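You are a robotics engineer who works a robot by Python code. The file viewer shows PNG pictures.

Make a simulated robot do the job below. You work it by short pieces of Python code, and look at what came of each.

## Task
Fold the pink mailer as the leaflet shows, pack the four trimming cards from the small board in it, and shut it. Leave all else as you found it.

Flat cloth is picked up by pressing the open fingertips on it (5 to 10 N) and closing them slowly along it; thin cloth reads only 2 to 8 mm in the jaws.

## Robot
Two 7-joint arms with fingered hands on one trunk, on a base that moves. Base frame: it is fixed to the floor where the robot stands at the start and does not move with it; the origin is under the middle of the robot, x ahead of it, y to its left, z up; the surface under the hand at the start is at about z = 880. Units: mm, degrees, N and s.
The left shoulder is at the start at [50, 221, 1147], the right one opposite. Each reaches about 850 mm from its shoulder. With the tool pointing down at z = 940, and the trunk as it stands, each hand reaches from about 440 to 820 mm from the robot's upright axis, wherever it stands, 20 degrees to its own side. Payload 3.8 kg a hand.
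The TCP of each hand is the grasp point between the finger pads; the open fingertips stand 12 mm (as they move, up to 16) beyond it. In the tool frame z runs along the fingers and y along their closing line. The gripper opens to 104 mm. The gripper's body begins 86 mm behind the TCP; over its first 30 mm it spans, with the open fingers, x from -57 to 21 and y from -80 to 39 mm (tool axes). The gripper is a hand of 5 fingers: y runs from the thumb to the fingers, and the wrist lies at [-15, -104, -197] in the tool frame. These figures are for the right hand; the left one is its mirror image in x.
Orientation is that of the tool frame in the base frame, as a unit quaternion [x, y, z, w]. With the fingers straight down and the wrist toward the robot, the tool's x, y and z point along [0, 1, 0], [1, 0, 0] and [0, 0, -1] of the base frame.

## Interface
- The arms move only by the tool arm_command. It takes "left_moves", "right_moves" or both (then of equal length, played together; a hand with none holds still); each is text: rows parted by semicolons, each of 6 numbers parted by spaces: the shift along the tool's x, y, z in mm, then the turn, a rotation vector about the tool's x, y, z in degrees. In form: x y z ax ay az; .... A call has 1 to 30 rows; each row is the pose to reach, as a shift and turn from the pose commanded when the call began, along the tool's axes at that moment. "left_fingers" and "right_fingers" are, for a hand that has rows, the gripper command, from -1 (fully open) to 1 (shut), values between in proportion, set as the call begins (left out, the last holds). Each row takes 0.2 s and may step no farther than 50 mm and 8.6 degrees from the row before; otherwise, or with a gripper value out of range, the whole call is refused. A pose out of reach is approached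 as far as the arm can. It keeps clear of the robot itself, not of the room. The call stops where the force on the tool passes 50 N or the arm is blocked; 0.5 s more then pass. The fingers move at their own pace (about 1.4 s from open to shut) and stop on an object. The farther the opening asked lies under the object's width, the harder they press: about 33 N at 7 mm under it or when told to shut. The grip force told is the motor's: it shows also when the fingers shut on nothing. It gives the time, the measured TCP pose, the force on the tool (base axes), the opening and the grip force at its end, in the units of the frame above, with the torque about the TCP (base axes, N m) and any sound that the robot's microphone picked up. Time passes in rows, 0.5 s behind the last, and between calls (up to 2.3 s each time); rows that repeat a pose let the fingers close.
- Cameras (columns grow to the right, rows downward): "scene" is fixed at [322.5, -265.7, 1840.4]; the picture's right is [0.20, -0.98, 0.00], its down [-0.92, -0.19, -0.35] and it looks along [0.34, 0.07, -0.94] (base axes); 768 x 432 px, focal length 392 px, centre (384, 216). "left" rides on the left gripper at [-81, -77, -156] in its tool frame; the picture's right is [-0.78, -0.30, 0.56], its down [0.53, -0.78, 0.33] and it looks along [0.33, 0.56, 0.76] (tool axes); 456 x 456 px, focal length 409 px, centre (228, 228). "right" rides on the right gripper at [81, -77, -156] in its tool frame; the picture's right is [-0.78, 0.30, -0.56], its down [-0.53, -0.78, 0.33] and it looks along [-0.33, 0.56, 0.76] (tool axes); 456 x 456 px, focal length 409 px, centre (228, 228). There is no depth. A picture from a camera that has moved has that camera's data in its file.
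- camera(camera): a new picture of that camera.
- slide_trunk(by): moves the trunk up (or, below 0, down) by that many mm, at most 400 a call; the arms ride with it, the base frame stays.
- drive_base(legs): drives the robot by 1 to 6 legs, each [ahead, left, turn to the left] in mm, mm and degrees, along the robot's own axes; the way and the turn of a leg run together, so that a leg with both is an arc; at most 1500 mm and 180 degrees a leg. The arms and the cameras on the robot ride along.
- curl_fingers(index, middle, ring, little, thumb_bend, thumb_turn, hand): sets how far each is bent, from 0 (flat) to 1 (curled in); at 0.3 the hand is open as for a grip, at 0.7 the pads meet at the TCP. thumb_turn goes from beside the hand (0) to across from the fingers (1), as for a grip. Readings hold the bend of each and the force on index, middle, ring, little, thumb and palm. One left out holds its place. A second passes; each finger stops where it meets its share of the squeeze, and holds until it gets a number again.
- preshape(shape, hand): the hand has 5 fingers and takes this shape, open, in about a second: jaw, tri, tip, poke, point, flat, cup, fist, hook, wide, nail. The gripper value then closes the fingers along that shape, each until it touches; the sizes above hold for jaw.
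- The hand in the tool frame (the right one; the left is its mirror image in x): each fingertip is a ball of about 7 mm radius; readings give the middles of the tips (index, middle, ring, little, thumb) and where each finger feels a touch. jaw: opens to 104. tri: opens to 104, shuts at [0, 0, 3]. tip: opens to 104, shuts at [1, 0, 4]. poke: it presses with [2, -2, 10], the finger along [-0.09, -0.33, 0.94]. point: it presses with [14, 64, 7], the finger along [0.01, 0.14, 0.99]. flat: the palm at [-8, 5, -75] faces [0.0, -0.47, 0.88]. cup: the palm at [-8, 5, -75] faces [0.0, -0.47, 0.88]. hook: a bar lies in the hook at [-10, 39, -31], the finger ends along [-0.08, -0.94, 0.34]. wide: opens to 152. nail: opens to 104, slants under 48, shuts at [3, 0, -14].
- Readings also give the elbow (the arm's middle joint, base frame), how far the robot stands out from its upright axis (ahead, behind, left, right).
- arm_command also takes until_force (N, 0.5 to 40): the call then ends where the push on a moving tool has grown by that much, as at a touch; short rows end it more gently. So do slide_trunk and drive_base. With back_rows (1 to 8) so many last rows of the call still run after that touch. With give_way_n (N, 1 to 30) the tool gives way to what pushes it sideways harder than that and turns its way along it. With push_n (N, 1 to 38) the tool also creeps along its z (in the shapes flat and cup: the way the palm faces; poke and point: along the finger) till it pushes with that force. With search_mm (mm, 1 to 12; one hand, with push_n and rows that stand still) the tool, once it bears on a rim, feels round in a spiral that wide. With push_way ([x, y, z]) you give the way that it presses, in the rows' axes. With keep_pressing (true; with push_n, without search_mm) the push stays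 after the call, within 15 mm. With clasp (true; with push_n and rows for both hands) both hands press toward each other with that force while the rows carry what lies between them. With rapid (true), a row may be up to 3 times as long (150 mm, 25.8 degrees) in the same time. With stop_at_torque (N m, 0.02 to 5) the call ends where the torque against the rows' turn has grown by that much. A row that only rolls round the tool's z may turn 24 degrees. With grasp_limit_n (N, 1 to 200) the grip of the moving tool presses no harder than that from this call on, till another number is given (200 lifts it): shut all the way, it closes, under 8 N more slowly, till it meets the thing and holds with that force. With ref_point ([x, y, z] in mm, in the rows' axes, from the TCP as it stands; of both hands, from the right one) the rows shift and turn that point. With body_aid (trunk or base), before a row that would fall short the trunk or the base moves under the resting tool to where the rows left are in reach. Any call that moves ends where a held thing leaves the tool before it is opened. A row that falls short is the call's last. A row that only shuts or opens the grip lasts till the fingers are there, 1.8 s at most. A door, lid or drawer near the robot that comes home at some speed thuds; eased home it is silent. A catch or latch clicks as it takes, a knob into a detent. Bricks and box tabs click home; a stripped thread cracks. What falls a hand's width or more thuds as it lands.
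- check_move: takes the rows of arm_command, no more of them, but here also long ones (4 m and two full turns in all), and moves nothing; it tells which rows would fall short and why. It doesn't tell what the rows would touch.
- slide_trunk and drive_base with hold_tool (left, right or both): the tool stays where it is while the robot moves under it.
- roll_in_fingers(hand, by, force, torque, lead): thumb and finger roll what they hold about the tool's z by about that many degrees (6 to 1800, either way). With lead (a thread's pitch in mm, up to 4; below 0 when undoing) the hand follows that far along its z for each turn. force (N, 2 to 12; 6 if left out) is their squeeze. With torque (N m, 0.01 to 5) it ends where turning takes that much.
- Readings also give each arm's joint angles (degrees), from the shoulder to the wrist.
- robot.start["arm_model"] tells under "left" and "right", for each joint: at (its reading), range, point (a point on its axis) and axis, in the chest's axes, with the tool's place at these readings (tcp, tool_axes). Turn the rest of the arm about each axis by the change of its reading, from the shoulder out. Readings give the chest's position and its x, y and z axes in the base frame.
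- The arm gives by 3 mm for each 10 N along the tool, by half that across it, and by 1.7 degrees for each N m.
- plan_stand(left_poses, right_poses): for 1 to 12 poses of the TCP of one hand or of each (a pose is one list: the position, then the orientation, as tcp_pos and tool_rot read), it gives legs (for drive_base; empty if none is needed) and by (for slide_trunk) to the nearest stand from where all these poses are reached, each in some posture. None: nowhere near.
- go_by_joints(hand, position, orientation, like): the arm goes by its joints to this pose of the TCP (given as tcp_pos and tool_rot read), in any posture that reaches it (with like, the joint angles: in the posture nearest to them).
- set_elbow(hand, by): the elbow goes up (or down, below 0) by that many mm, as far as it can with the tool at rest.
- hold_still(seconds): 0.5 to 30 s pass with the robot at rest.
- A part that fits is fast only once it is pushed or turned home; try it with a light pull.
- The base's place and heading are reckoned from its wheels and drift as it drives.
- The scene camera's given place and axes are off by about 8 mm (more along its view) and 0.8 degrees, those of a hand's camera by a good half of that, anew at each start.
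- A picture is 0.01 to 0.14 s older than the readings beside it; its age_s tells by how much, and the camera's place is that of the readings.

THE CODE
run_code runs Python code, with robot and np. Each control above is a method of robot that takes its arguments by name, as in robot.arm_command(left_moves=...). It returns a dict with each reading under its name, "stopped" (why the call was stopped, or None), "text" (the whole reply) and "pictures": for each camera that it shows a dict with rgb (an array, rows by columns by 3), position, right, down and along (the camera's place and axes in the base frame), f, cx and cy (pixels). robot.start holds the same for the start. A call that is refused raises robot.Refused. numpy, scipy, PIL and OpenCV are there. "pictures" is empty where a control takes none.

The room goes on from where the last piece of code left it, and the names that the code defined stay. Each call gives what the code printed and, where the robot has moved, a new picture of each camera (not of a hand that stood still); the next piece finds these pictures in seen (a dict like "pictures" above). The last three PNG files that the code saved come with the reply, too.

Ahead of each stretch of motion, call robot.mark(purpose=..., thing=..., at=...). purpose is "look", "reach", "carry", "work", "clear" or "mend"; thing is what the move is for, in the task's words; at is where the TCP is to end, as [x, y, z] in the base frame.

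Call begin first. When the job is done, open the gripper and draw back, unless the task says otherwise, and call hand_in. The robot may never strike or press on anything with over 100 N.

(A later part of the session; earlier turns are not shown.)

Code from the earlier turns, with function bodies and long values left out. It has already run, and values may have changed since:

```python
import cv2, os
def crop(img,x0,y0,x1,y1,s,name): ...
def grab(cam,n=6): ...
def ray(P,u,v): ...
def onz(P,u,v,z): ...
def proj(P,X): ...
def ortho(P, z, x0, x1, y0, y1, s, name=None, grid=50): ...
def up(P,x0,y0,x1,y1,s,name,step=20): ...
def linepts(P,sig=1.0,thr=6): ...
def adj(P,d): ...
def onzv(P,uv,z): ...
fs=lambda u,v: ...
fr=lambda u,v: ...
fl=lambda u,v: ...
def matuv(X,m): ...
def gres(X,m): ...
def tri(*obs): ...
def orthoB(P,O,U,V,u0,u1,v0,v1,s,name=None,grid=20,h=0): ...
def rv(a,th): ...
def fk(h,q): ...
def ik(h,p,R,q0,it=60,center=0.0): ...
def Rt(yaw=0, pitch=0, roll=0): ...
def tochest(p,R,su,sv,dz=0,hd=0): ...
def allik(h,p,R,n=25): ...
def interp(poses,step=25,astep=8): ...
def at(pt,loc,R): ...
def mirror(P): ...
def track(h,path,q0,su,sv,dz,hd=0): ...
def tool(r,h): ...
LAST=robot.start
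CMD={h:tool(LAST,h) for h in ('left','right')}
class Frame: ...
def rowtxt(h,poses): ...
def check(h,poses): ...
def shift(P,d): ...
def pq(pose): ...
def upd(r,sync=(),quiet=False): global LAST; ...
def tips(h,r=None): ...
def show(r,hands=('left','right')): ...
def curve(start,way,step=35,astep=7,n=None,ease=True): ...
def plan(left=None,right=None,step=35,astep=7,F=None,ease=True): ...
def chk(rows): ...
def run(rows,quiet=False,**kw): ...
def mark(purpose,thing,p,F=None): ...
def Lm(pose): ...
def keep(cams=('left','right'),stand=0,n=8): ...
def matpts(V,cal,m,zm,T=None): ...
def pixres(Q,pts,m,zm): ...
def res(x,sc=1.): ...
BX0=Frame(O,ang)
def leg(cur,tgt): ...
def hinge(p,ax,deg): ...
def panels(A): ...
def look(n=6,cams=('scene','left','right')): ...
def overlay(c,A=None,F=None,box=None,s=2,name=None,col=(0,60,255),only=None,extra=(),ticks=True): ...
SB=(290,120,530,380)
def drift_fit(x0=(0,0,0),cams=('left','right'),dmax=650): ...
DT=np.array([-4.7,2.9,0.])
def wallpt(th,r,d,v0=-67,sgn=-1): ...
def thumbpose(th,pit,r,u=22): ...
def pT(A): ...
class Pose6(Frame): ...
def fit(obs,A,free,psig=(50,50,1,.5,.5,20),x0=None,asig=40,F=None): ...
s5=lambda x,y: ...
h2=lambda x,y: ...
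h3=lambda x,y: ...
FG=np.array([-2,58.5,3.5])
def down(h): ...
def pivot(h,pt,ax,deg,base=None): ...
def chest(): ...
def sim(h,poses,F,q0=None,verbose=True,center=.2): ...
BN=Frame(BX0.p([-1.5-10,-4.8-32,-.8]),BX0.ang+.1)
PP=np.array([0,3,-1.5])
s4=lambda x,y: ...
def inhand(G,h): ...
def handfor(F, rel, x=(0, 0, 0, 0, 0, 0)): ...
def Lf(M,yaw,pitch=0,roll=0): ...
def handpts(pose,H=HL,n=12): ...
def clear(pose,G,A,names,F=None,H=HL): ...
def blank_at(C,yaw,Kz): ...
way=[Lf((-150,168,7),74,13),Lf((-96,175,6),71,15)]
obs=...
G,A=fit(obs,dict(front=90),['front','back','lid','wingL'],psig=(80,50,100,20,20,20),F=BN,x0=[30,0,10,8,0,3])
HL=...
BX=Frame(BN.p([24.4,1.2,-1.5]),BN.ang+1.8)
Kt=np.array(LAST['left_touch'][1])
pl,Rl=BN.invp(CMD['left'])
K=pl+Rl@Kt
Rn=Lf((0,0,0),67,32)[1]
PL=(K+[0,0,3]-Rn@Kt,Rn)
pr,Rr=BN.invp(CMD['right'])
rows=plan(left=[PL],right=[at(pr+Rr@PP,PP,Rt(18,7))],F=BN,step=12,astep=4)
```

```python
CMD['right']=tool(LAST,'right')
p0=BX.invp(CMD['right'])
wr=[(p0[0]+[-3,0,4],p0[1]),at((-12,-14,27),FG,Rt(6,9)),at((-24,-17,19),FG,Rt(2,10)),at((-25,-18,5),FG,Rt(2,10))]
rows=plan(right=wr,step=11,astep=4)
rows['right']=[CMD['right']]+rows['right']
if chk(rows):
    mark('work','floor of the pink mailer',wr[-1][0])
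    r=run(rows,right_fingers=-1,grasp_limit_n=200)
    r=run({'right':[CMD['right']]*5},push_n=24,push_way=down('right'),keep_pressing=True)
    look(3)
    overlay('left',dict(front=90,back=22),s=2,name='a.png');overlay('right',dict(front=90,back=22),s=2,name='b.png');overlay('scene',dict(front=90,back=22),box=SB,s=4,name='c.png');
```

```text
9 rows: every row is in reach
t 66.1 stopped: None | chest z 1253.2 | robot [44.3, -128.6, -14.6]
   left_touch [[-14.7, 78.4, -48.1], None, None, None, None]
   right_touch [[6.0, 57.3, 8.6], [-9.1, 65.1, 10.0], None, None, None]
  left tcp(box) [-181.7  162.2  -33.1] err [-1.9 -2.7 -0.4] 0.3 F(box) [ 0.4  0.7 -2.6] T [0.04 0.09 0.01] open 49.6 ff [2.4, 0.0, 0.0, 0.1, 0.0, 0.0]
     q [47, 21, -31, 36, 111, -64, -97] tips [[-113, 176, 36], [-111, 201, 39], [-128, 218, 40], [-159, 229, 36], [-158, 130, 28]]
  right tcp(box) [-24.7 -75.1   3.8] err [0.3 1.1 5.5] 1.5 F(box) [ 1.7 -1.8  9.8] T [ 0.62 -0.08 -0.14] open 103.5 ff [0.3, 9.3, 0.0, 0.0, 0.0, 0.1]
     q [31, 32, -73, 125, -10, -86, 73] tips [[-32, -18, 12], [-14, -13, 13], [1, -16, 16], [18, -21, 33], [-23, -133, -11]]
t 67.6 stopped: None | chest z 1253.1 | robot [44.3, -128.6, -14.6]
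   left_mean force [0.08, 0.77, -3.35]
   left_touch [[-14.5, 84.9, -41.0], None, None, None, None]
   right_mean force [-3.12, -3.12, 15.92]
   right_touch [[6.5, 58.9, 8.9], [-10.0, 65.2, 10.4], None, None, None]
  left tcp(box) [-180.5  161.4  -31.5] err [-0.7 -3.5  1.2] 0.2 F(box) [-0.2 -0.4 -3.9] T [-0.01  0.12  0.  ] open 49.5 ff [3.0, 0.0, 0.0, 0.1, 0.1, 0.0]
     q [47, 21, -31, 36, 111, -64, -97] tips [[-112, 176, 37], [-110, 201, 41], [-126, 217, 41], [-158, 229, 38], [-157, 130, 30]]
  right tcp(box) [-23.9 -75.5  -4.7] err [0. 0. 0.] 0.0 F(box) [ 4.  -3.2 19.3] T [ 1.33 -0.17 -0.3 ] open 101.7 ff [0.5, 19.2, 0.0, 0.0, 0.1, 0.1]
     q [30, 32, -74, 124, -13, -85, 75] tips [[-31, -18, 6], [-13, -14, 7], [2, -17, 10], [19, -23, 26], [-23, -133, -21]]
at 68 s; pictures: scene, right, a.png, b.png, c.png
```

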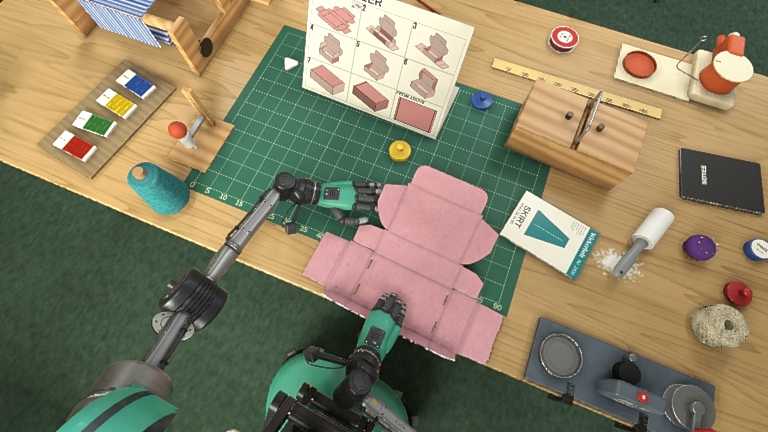

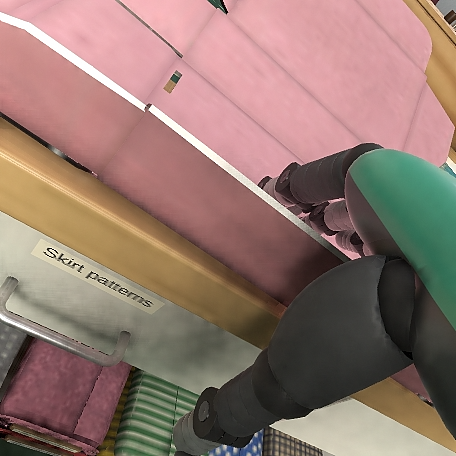

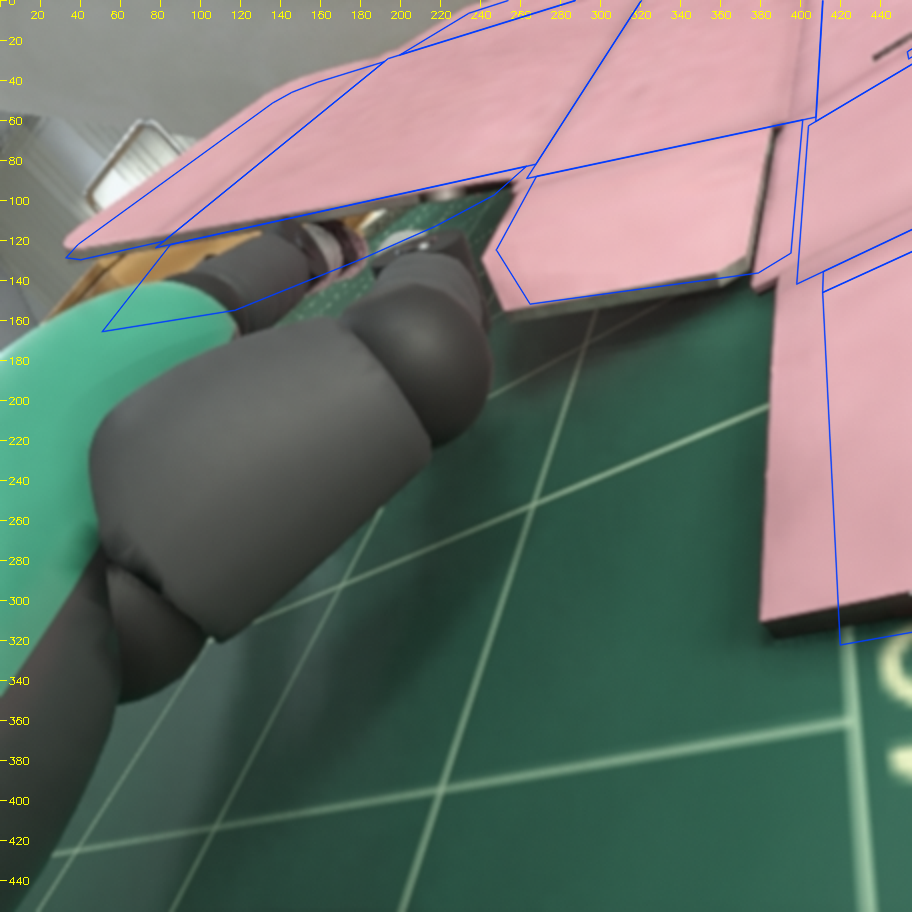

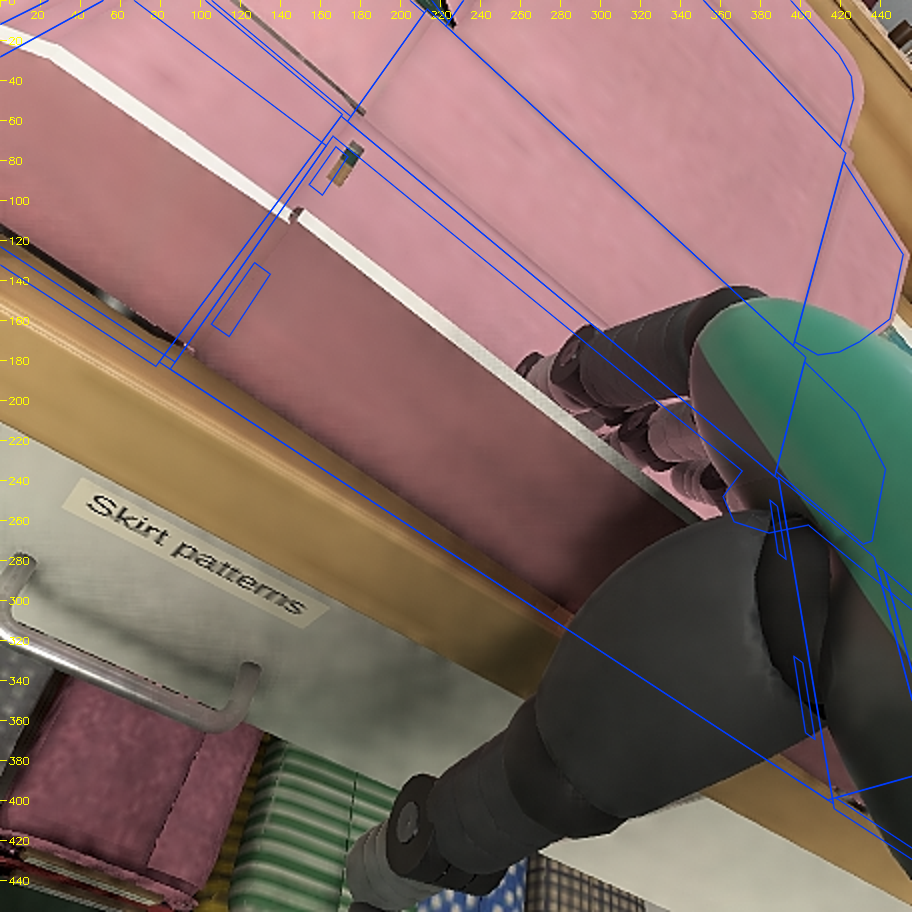

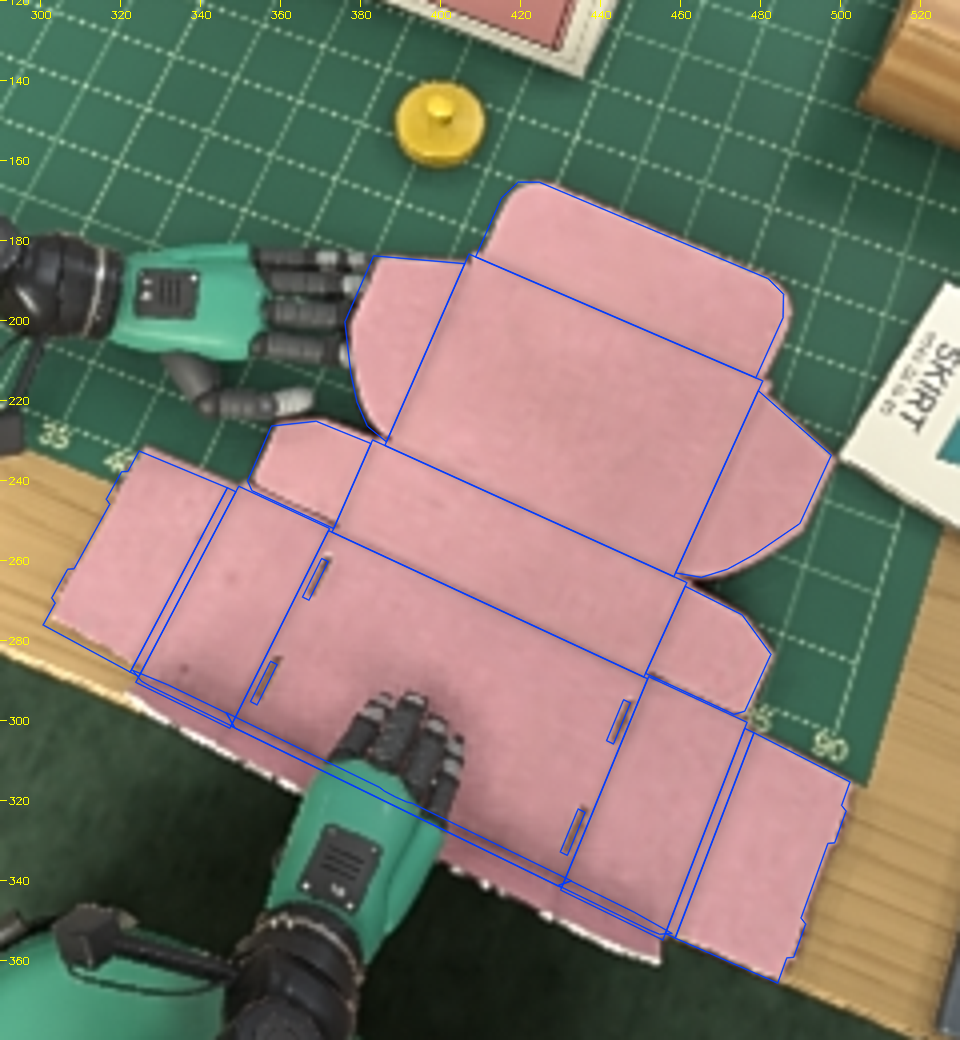

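```python
obs=[('scene',s4(833,456),'wingR',(151.5,236)),('scene',s4(621,720),'floor',(102,35.5)),('scene',s4(319,577),'floor',(-102,35.5)),('scene',s4(267,681),'floor',(-102,-35.5)),('scene',s4(575,830),'floor',(102,-35.5)),
('scene',s4(853,781),'innR',(240,62)),('scene',s4(781,980),'innR',(240,-62)),('scene',s4(141,447),'innL',(-240,62)),('scene',s4(47,620),'innL',(-240,-62)),('scene',s4(774,652),'ebR',(168,112)),('scene',s4(661,960),'efR',(168,-112)),('scene',s4(125,692),'efL',(-168,-112)),
('right',h2(363,114),'floor',(-106,68)),('right',h2(345,163),'floor',(-102,35.5)),('right',h2(302,208),'front',(-105.5,-130)),('right',h2(60,44),'efL',(-143,-126.5)),('right',h2(690,505),'front',(-10,-130),(-100,-130)),('right',h2(455,27),'lid',(-97,132)),
('left',h2(505,311),'ebL',(-168,112)),('left',h2(482,259),'ebL',(-143,126.5)),('left',h2(751,287),'sideL',(-172,68.5)),('left',h2(760,620),'innL',(-240,62)),('left',h2(64,242),'tuck',(-87,313))]
G,A=fit(obs,dict(front=75,back=22),['front','back','lid','efL'],psig=(20,20,3,3,3,20))
overlay('right',A,G,s=2,name='b.png');
```

```text
pose [ 1.7  4.1 -1.5  0.7  0.9 -0.4] {'front': '72.4±1.7', 'back': '19.1±0.9', 'lid': '4.5±0.7', 'efL': '-3.1±0.9'} res [ 3.5 -0.2  1.5 -0.7  1.4 -2.3  1.4 -2.7  1.2 -1.  -0.3 -0.3 -1.6 -0.   3.1 -2.4  1.3 -2.   0.7  0.3  2.4 -3.5  0.8 -0.4 -2.   0.8 -2.2  1.2  0.
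 -1.4 -4.  -1.4  3.2 -0.3  0.6  1.4 -0.7 -0.2  0.1  2.6 -1.7  0.3 -1.2 -1.   0.7]
at 68 s; pictures: b.png
```

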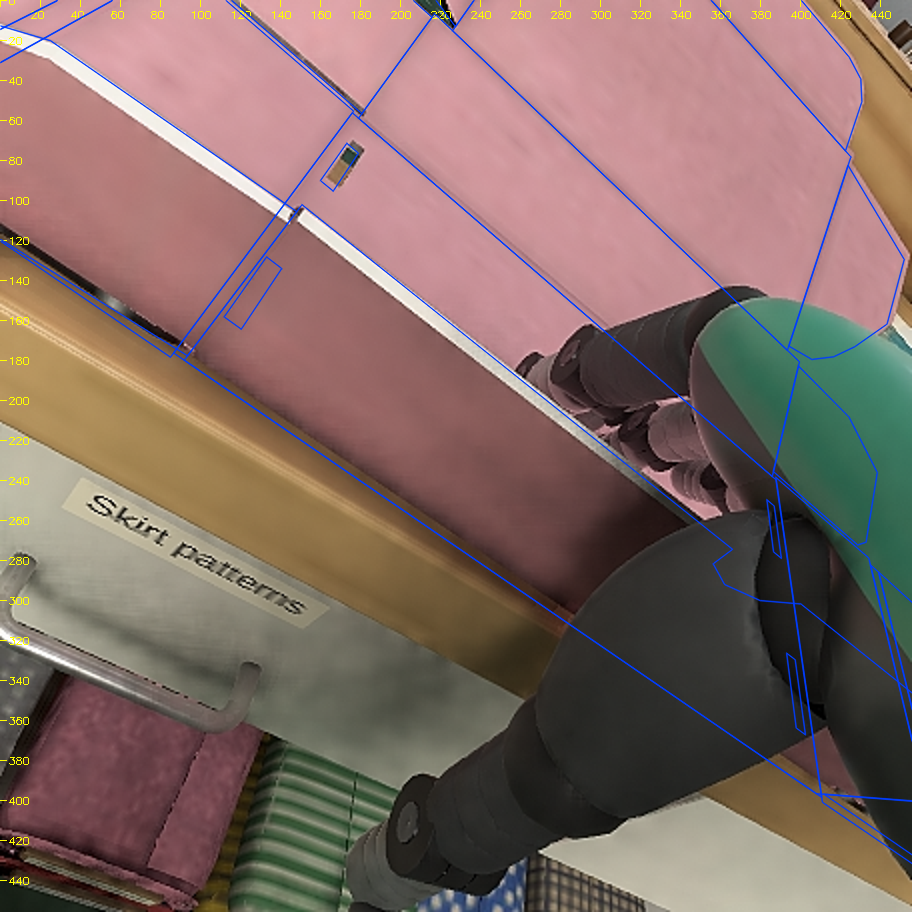

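```python
BX=Frame(BX.p([1.7,4.1,-1]),BX.ang-.4)
CMD['left']=tool(LAST,'left')
IL=np.array([-12.7,95.6,-23.7])
def Li(pt,yaw,pitch,roll=0):
    R=Lm(((0,0,0),Rt(yaw,pitch,roll)))[1]; return at(pt,IL,R)
def lidpose(al,yaw,pit,R=112,u=-111):
    a=np.radians(al); return Li((u,67+R*np.cos(a),R*np.sin(a)),yaw,pit)
print(BX.inv(tips('left'))[0])
way=[lidpose(*a) for a in((30,70,31),(45,72,29),(62,76,25),(80,81,20),(100,86,14),(115,88,10),(126,88,8))]
rows=plan(left=way,step=14,astep=4)
if chk(rows):
    mark('work','back wall of the pink mailer',way[-1][0])
    r=run(rows)
    look(3)
    overlay('left',dict(front=72,back=128,lid=5),s=2,name='a.png');overlay('right',dict(front=72,back=128,lid=5),s=2,name='b.png');overlay('scene',dict(front=72,back=128,lid=5),box=SB,s=4,name='c.png');
```

```text
[-114.78  171.15   38.25]
15 rows: every row is in reach
t 71.0 stopped: None | chest z 1252.9 | robot [44.4, -128.6, -14.6]
   left_touch [[-14.1, 97.3, -20.9], None, None, None, None]
   right_touch [None, [-10.1, 61.9, 11.1], None, None, None]
  left tcp(box) [-202.4   11.3   52.9] err [ 0.3  0.6 -0.9] 0.7 F(box) [-0.7  1.9  0.1] T [-0.09 -0.05  0.15] open 51.4 ff [1.4, 0.0, 0.0, 0.0, 0.0, 0.1]
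     q [41, 50, -42, 93, 99, -71, -64] tips [[-111, 5, 90], [-101, 26, 87], [-110, 47, 92], [-136, 68, 99], [-167, -26, 104]]
  right tcp(box) [-24.2 -76.   -1.5] err [0.9 3.7 2.2] 0.8 F(box) [ 5.5  1.6 23.7] T [ 1.51 -0.2  -0.29] open 101.6 ff [0.0, 23.7, 0.0, 0.1, 0.0, 0.0]
     q [30, 32, -74, 124, -14, -85, 75] tips [[-33, -18, 10], [-14, -17, 9], [1, -18, 14], [18, -23, 30], [-23, -133, -19]]
at 71 s; pictures: scene, left, a.png, b.png, c.png
```

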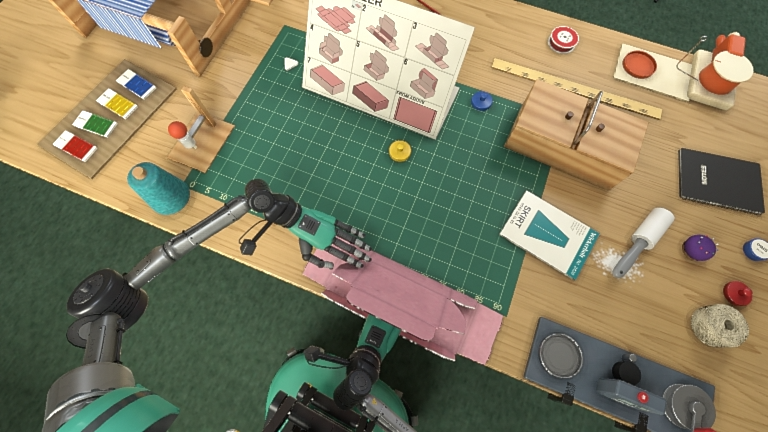

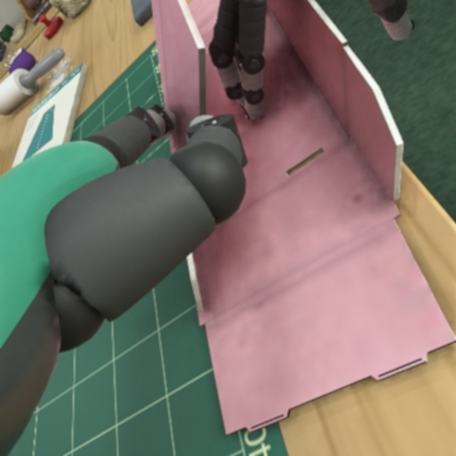

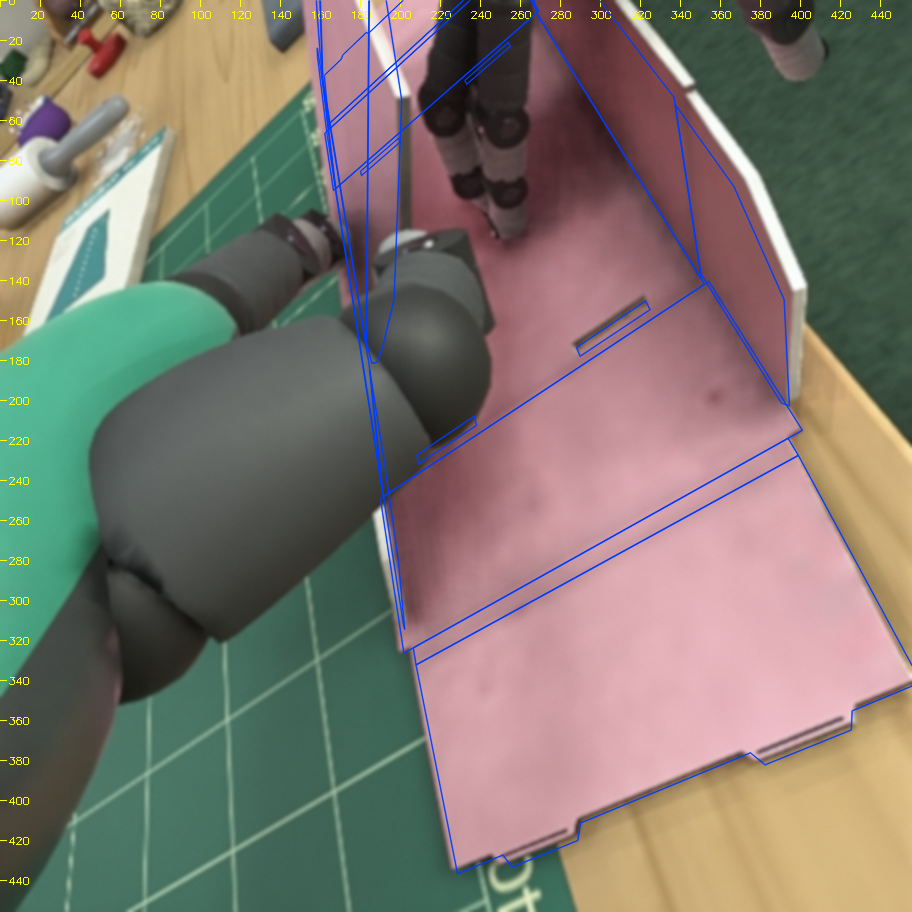

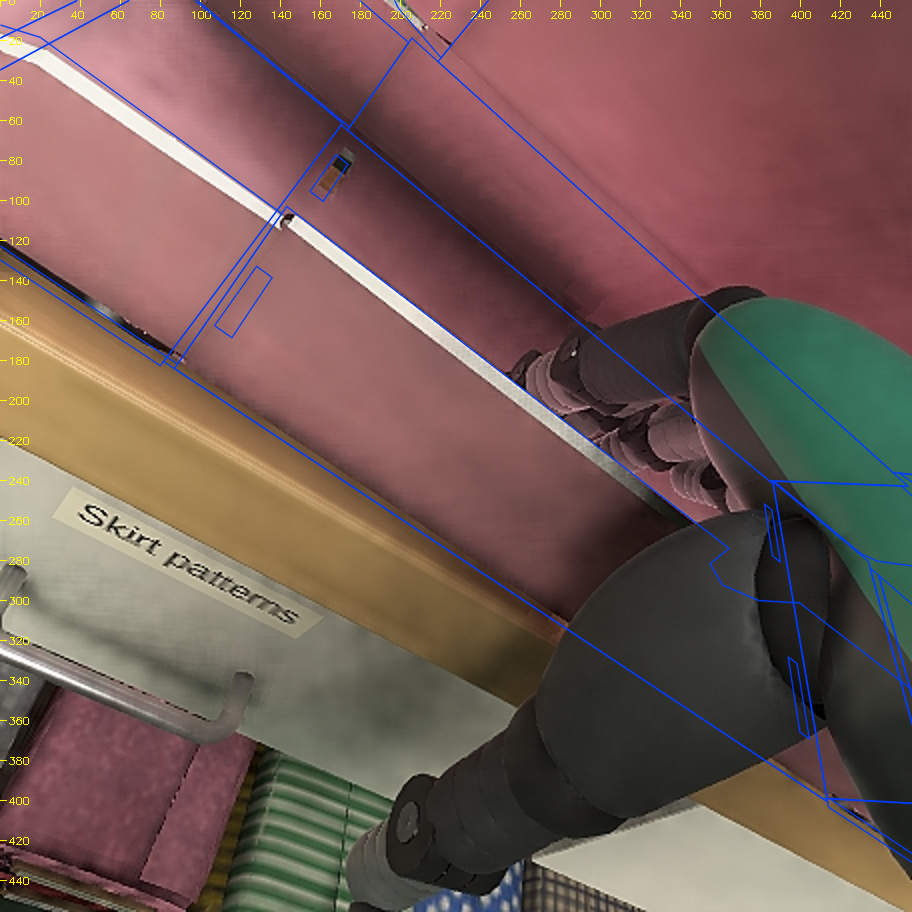

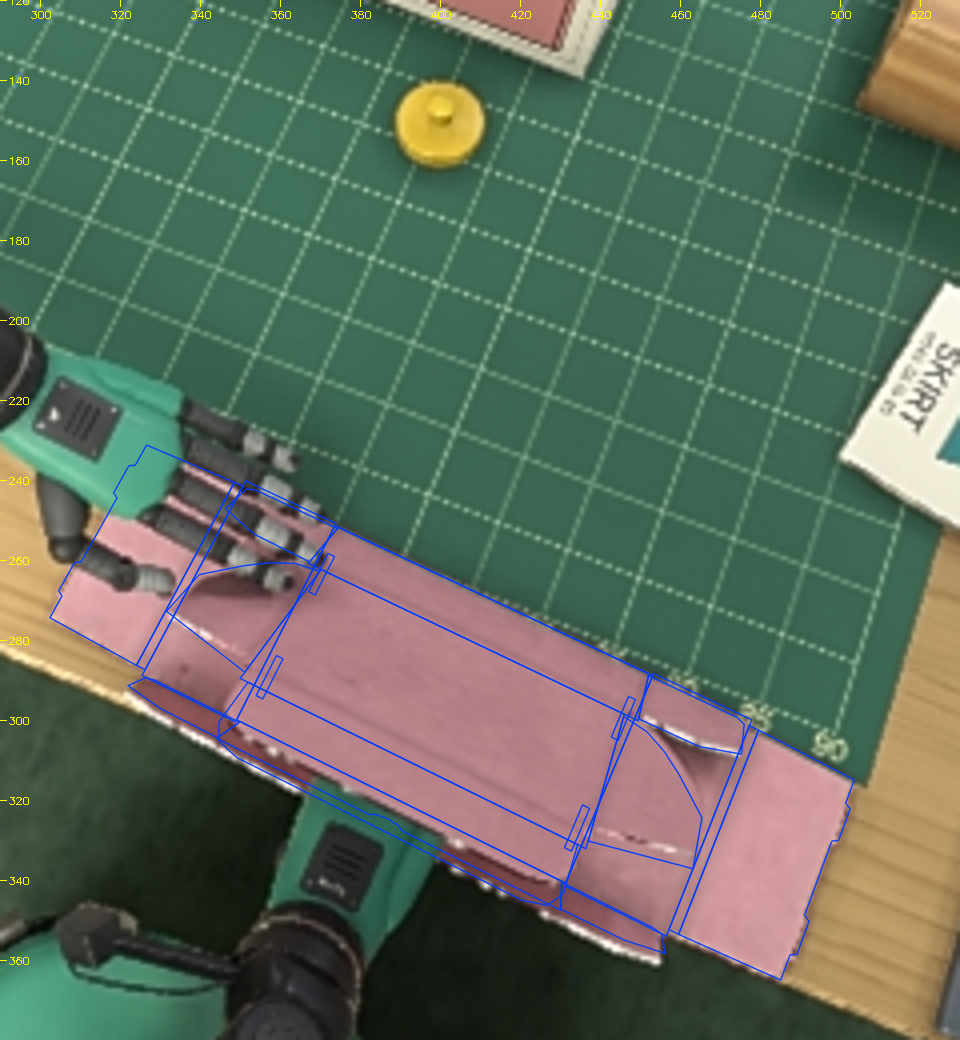

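```python
def lidpose(al,yaw,pit,roll=0,R=112,u=-111):
    a=np.radians(al); return Li((u,67+R*np.cos(a),R*np.sin(a)),yaw,pit,roll)
CMD['left']=tool(LAST,'left')
r1=plan(left=[lidpose(130,84,8,20,R=110)],step=10,astep=5)
print(BX.inv(r1['left'][-1][0]+r1['left'][-1][1]@np.array(LAST['left_fingertips']).T[:,1]))
if chk(r1):
    mark('work','back wall of the pink mailer',lidpose(166,88,8,4)[0])
    r=run(r1)
pr=tool(LAST,'right'); CMD['right']=(pr[0]-[0,0,8],pr[1])   # the aim lies under the measured pose by the press
wr=[at((-8,-22,20),FG,Rt(2,15)),at((90,-24,22),FG,Rt(2,17)),at((222,-22,24),FG,Rt(2,17))]
R_=plan(right=wr,step=42,astep=6)['right']
L_=curve(CMD['left'],[BX.w(lidpose(*a)) for a in((140,85,8,16,110),(150,86,8,11,110),(160,88,8,6,110))],step=11,astep=5)
rows={'right':R_+[R_[-1]]*(len(L_)-1),'left':[CMD['left']]*(len(R_)-1)+L_}
ok=chk(rows)
```

```text
[-101.     17.81   73.66]
6 rows: every row is in reach
t 72.5 stopped: None | chest z 1252.9 | robot [44.3, -128.6, -14.6]
   left_touch [[-13.6, 96.8, -20.2], None, None, None, None]
   right_touch [None, [-9.4, 62.3, 10.8], None, None, None]
  left tcp(box) [-201.6   -9.2   44.2] err [ 0.3  0.2 -0.4] 0.2 F(box) [-0.3  1.5  0.3] T [-0.04 -0.07  0.14] open 51.4 ff [1.5, 0.1, 0.0, 0.1, 0.0, 0.1]
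     q [46, 43, -45, 79, 105, -85, -57] tips [[-110, -1, 85], [-101, 18, 73], [-110, 39, 70], [-136, 61, 69], [-167, -26, 106]]
  right tcp(box) [-24.2 -76.2  -1.5] err [0.9 3.5 2.2] 0.8 F(box) [ 5.5  0.3 23.7] T [ 1.53 -0.15 -0.31] open 101.6 ff [0.0, 23.7, 0.0, 0.1, 0.0, 0.0]
     q [30, 32, -74, 124, -14, -85, 75] tips [[-33, -18, 10], [-15, -17, 9], [1, -18, 14], [18, -23, 30], [-23, -133, -19]]
13 rows: every row is in reach
at 73 s; pictures: scene, left
```

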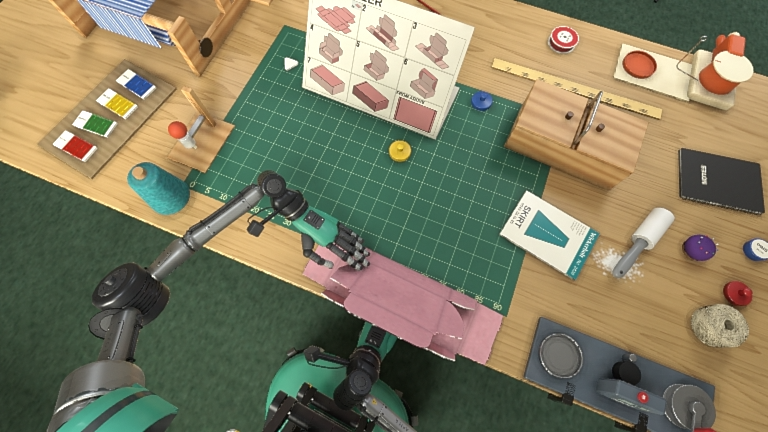

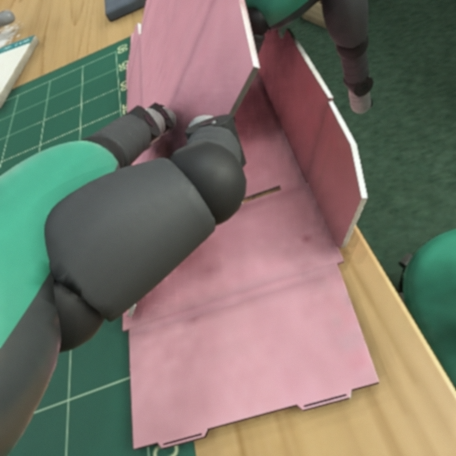

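```python
r=run(rows)
CMD['right']=tool(LAST,'right')
look(3)
overlay('left',dict(front=60,back=164,lid=2),s=2,name='a.png');overlay('right',dict(front=60,back=164,lid=2),s=2,name='b.png');overlay('scene',dict(front=60,back=164,lid=2),box=SB,s=4,name='c.png');
```

```text
t 75.5 stopped: None | chest z 1253.2 | robot [44.3, -128.6, -14.6]
  left tcp(box) [-202.9  -28.5   -0. ] err [-0.4  0.9  0.3] 0.6 F(box) [0.5 0.  0. ] T [ 0.02  0.   -0.05] open 50.6 ff [0.0, 0.0, 0.0, 0.0, 0.0, 0.1]
     q [35, 50, -44, 92, 100, -71, -66] tips [[-111, -35, 40], [-101, -13, 33], [-109, 9, 35], [-134, 31, 39], [-169, -61, 56]]
  right tcp(box) [221.1 -76.9   3.2] err [-0.9  2.1 -7.1] 4.3 F(box) [ 0.6 -0.2  0.7] T [ 0.   -0.02 -0.01] open 101.6 ff [0.0, 0.0, 0.0, 0.0, 0.1, 0.1]
     q [22, 85, -61, 134, -3, -45, 87] tips [[212, -19, 13], [229, -18, 12], [245, -18, 17], [262, -23, 33], [224, -134, -13]]
at 76 s; pictures: scene, right, left, a.png, b.png, c.png
```

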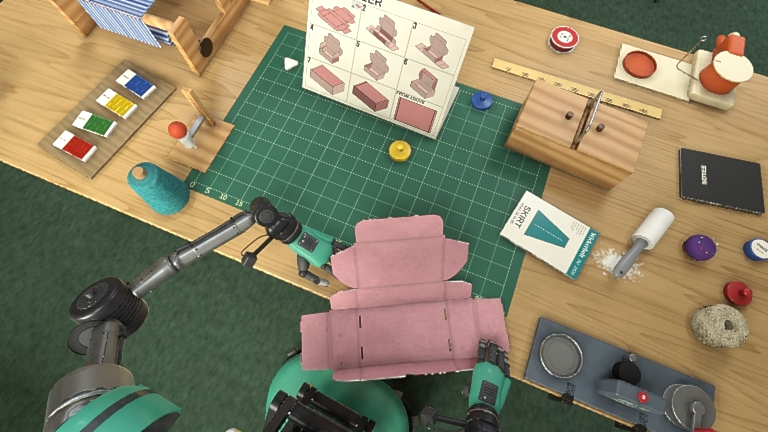

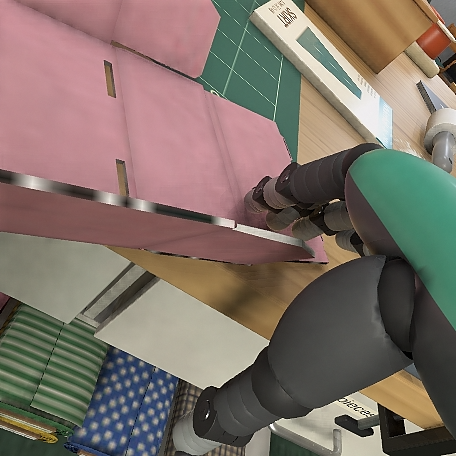

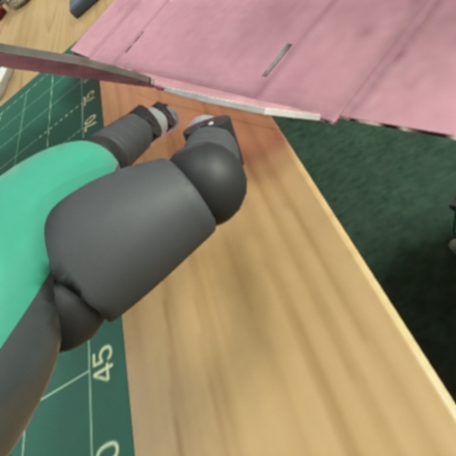

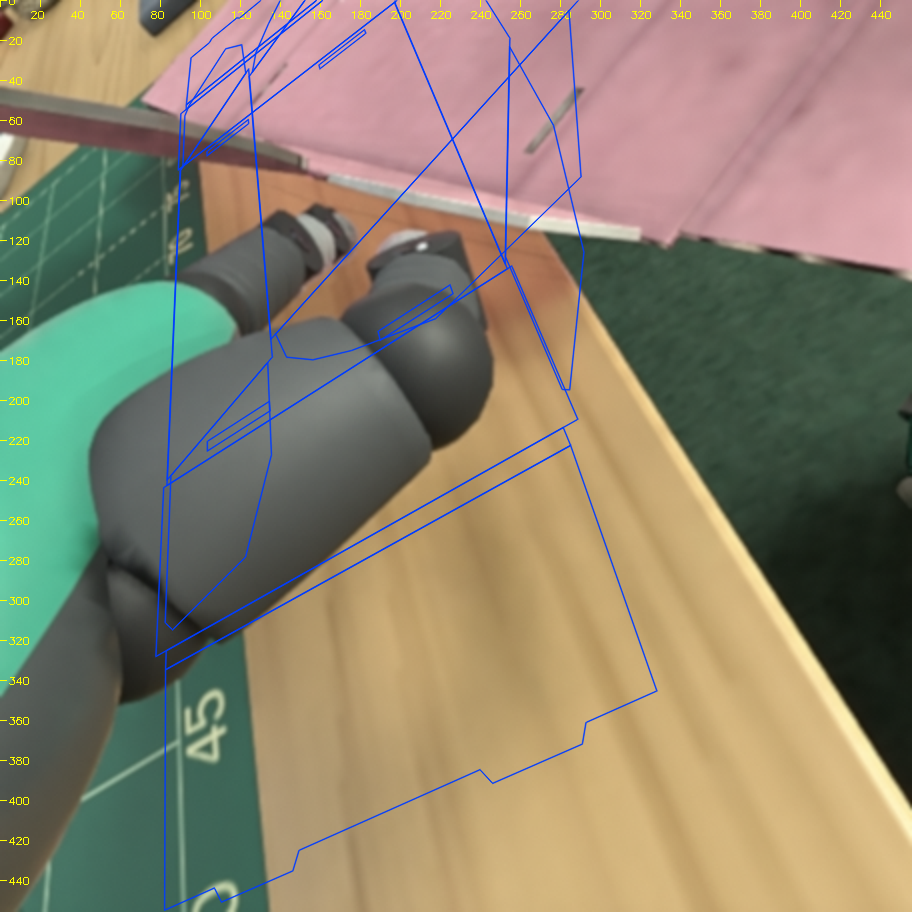

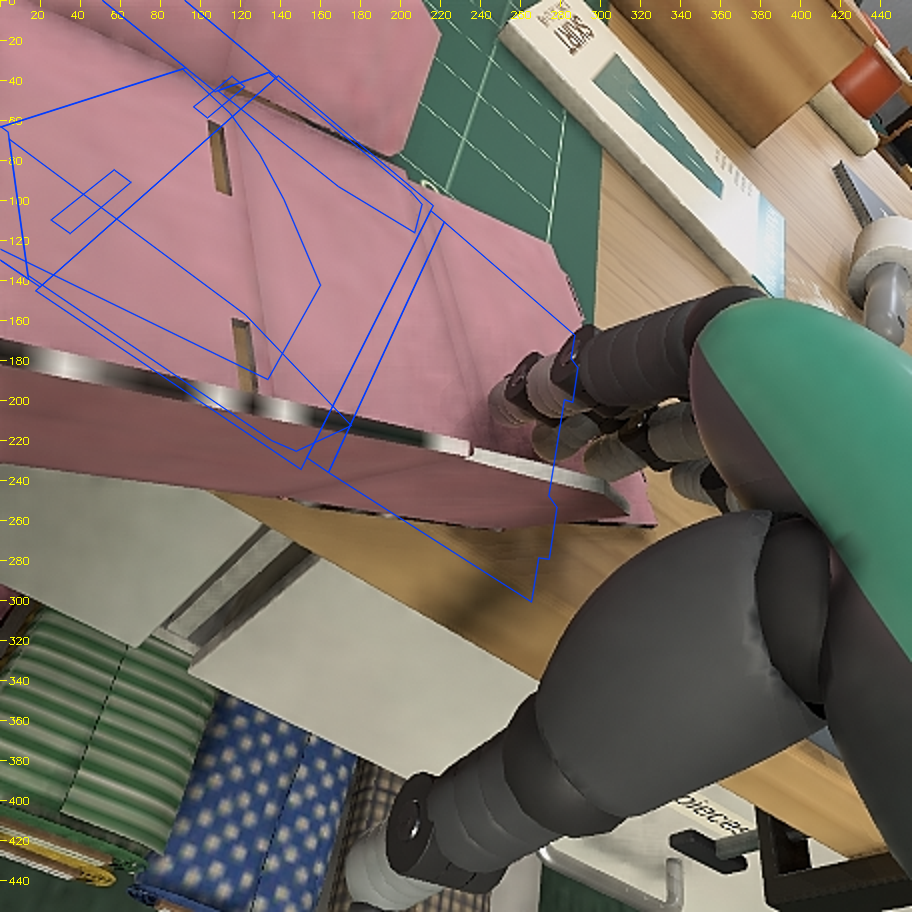

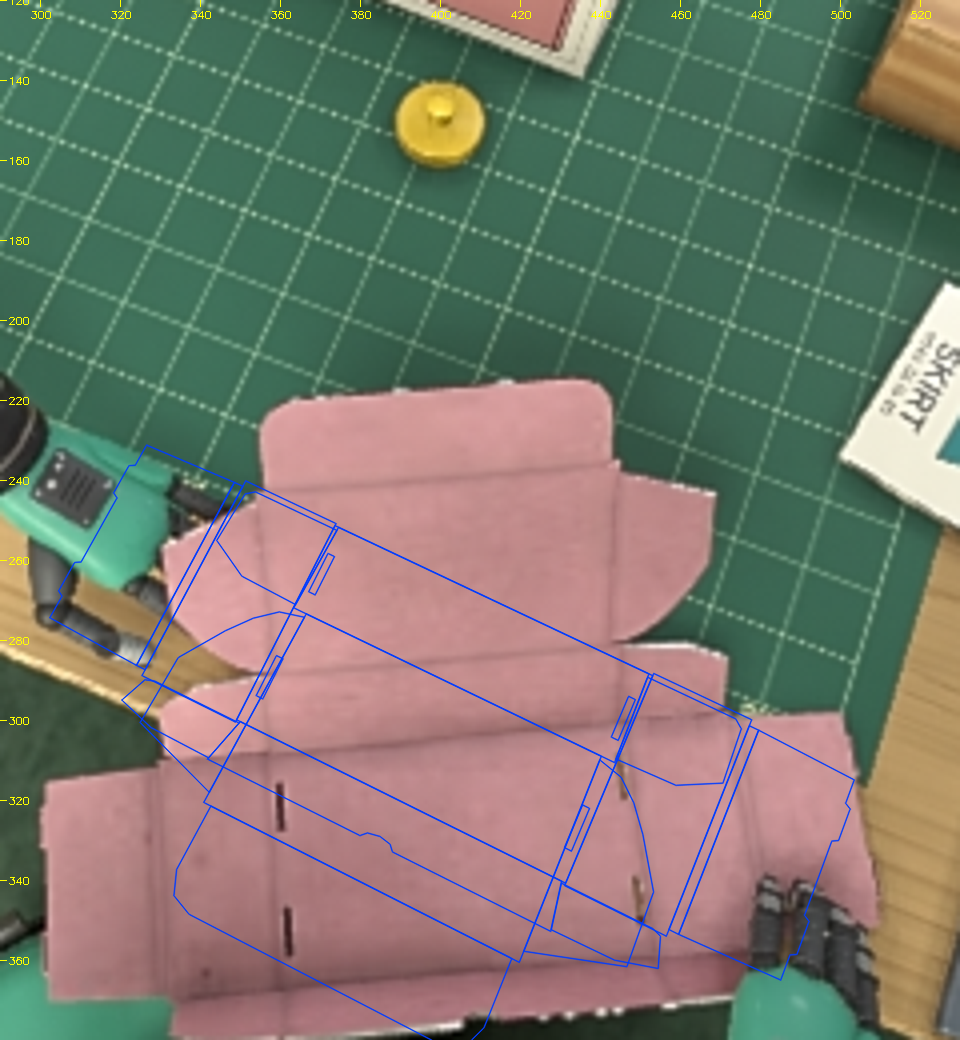

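```python
obs=[('scene',s4(716,491),'wingR',(151.5,236)),('scene',s4(162,548),'wingL',(-151.5,236)),('scene',s4(621,779),'floor',(102,35.5)),('scene',s4(280,807),'floor',(-102,35.5)),('scene',s4(288,931),'floor',(-102,-35.5)),('scene',s4(638,899),'floor',(102,-35.5)),
('scene',s4(842,711),'innR',(240,62)),('scene',s4(45,783),'innL',(-240,62)),('scene',s4(49,999),'innL',(-240,-62)),('scene',s4(727,657),'ebR',(168,112)),('scene',s4(619,461),'lid',(97,260.5)),
('right',h2(440,315),'floor',(102,35.5)),('right',h2(222,163),'floor',(106,68)),('right',h2(1100/2,243),'innR',(240,62)),('right',h2(656,524),'innR',(240,-62)),('right',h2(439,35),'ebR',(168,112)),('right',h2(470,443),'front',(105.5,-130)),
('left',h2(554,120),'floor',(-102,35.5)),('left',h2(668,245),'sideL',(-172,68.5))]
obs[11]=('right',h2(220,157),'floor',(102,35.5)); obs[12]=('right',h2(222,82),'floor',(106,68)); obs[13]=('right',h2(550,243),'innR',(240,62))
G,A=fit(obs,dict(front=70,back=55),['front','back','lid'],psig=(200,200,5,5,5,60),x0=[10,-90,0,0,0,30])
overlay('right',A,G,s=2,name='b.png');overlay('left',A,G,s=2,name='a.png')
def com(A):
    pn=panels(A); fl=panels({}); M=0; C=0
    for k in pn:
        if k.startswith('slot'): continue
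        m=cv2.moments(fl[k][:,:2].astype(np.float32)); a=abs(m['m00']); c=np.array([m['m10']/m['m00'],m['m01']/m['m00'],0,1]); C=C+a*(pT(A)[k]@c)[:3]; M+=a
    return C/M,M
EDGE=BX0.p([[-260,-126,0],[280,-82,0]])+DT
def inside(X):
    d=(EDGE[1]-EDGE[0])[:2]; d/=np.linalg.norm(d); n=np.array([-d[1],d[0]]); return (np.atleast_2d(X)[:,:2]-EDGE[0][:2])@n
print(com(A),inside(G.p(com(A)[0])),inside(G.p([[-108,67,0],[108,67,0],[108,-67,0],[-108,-67,0],[0,0,0]])),G.inv(tips('right')),G.inv(tips('left')),inside(tips('right')))
```

```text
pose [ 44.1 -78.3   2.4   0.7   0.   30.8] {'front': '70.1±0.8', 'back': '52.1±1.8', 'lid': '1.4±2.5'} res [ 0.7  0.  -2.3 -6.2  0.9 -3.2  0.1 -1.3  0.3  0.5  0.9  0.   0.4 -1.5 -0.2 -1.9 -0.2  3.   1.2 -1.1  0.3  1.5 -1.8  0.1 -1.   1.1 -0.2  0.8  0.5
  4.3  1.1 -2.5  0.5 -0.   1.4  0.9  0.9 -0.4]
(array([-0.  , 49.34, 43.71]), 149810.0) [39.65] [   5.73  105.94  -12.75 -112.97   -3.51] [[ 174.23  -35.16   11.04]
 [ 189.43  -42.77    9.54]
 [ 204.02  -50.73   14.67]
 [ 216.19  -63.52   31.11]
 [ 125.73 -140.25  -13.84]] [[-111.05  116.73   36.21]
 [ -90.93  130.48   29.03]
 [ -87.11  153.75   30.53]
 [ -97.04  185.74   34.72]
 [-173.63  124.93   52.13]] [ 46.04  46.38  46.03  40.14 -69.24]
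at 76 s; pictures: b.png, a.png
```

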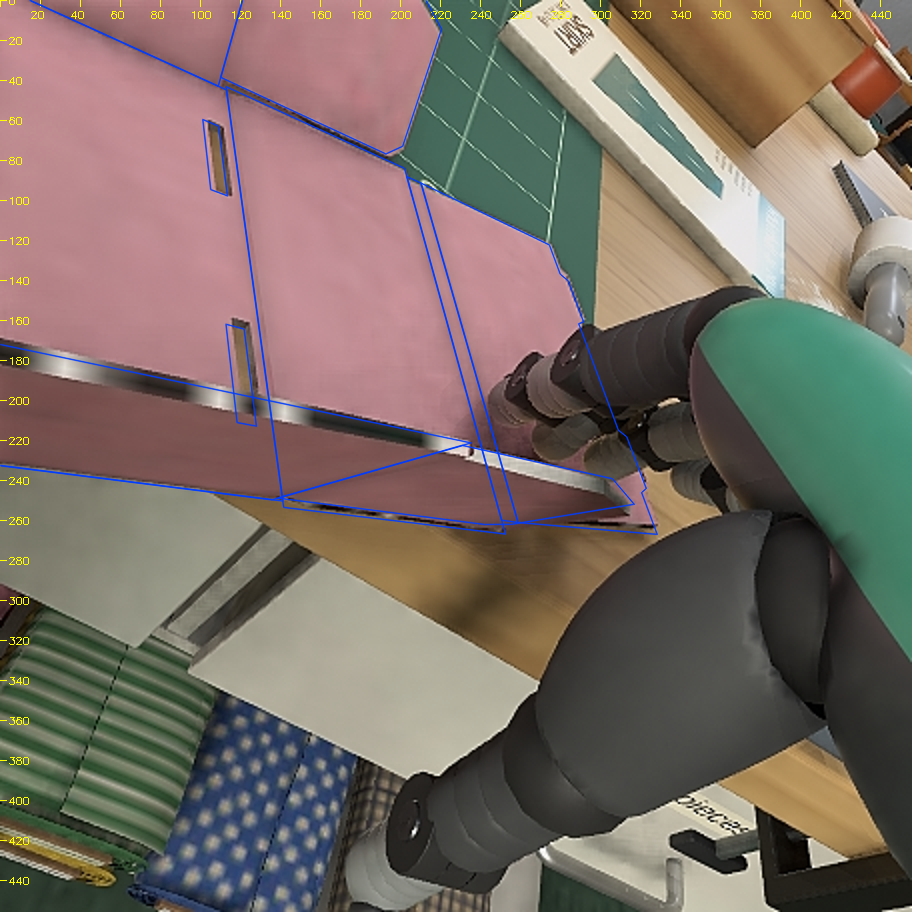

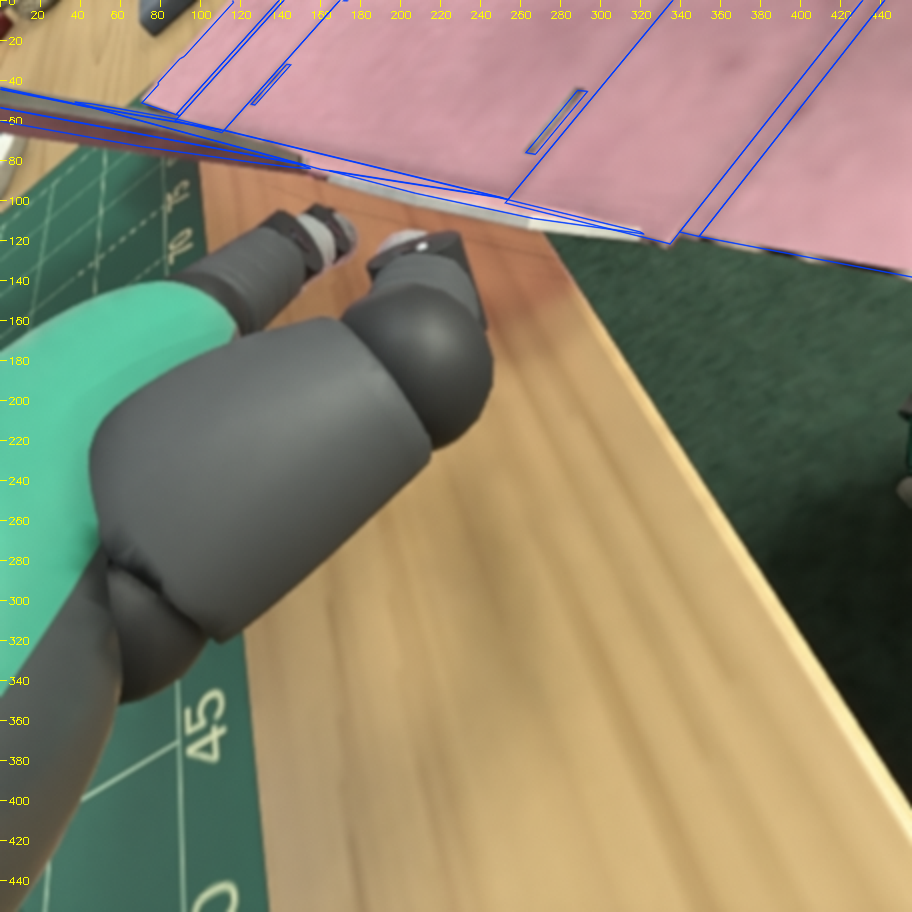

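```python
def run(rows,quiet=False,**kw):
    r=robot.arm_command(**{h+'_moves':rowtxt(h,rows[h]) for h in rows},**kw)
    for h in rows:
        m=tool(r,h); Fw=np.array(r[h+'_wrist_force'])
        if r['stopped']: CMD[h]=m
        elif 'push_n' in kw:
            w=rows[h][-1][1]@np.array(kw.get('push_way',[0,0,1.])); p=rows[h][-1][0]
            CMD[h]=(p+w*((m[0]-p)@w-0.6*(Fw@w)),rows[h][-1][1])
        else: CMD[h]=rows[h][-1]
    return upd(r,quiet=quiet)
def sync(*hs):
    for h in hs: CMD[h]=tool(LAST,h)
BX=Frame(G.O*[1,1,0]+[0,0,883.0],G.ang); print(BN.inv(BX.O),BX.ang-BN.ang)
sync('left','right')
print(BX.invp(CMD['right'])[0])
wr=[((185,-92,24),Rt(-14,8)),((208,-55,32),Rt(-3,2)),((207,-2,22),Rt(0,-.5))]
wl=[Li((-118,135,48),105,12,3),lidpose(41,82,24,0,R=114)]
rows=plan(left=wl,right=wr,step=24,astep=6)
for P in rows['left']: print({k:float(v[0]) for k,v in clear(BX.invp(P),BX,A,['wingL','ebL','lid','back'],F=BX,H=HL).items()})
HRJ={'i':((5.8,57.6,2.9),(8,60,-35)),'t':((0,-59,2),(0,-25,-65))}
for P in rows['right']: print({k:float(v[0]) for k,v in clear(BX.invp(P),BX,A,['efR','front','sideR','innR'],F=BX,H=HRJ).items()})
ok=chk(rows)
```

```text
[ 71.97 -71.89  -0.61] 32.20221505861834
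[152.75 -89.45   1.3 ]
{'i': 8.1, 'm': 23.2, 'r': 40.8, 'l': 59.8, 't': 27.1}
{'i': 11.7, 'm': 25.8, 'r': 41.7, 'l': 61.3, 't': 30.7}
{'i': 13.6, 'm': 26.4, 'r': 42.3, 'l': 62.4, 't': 33.0}
{'i': 13.8, 'm': 26.0, 'r': 42.1, 'l': 62.4, 't': 33.6}
{'i': 13.1, 'm': 25.1, 'r': 41.4, 'l': 62.1, 't': 33.8}
{'i': 11.6, 'm': 23.7, 'r': 40.2, 'l': 61.3, 't': 32.5}
{'i': 9.0, 'm': 21.7, 'r': 38.3, 'l': 59.7, 't': 29.3}
{'i': 5.5, 'm': 18.5, 'r': 35.4, 'l': 57.0, 't': 25.1}
{'i': 3.4, 'm': 16.5, 'r': 33.5, 'l': 55.1, 't': 22.7}
{'i': 8.7, 't': 24.5}
{'i': 16.1, 't': 32.0}
{'i': 21.2, 't': 38.0}
{'i': 23.5, 't': 38.8}
{'i': 24.5, 't': 34.2}
{'i': 23.9, 't': 32.4}
{'i': 20.4, 't': 30.1}
{'i': 14.8, 't': 15.6}
{'i': 11.6, 't': 11.5}
9 rows: every row is in reach
at 76 s; pictures: scene
```

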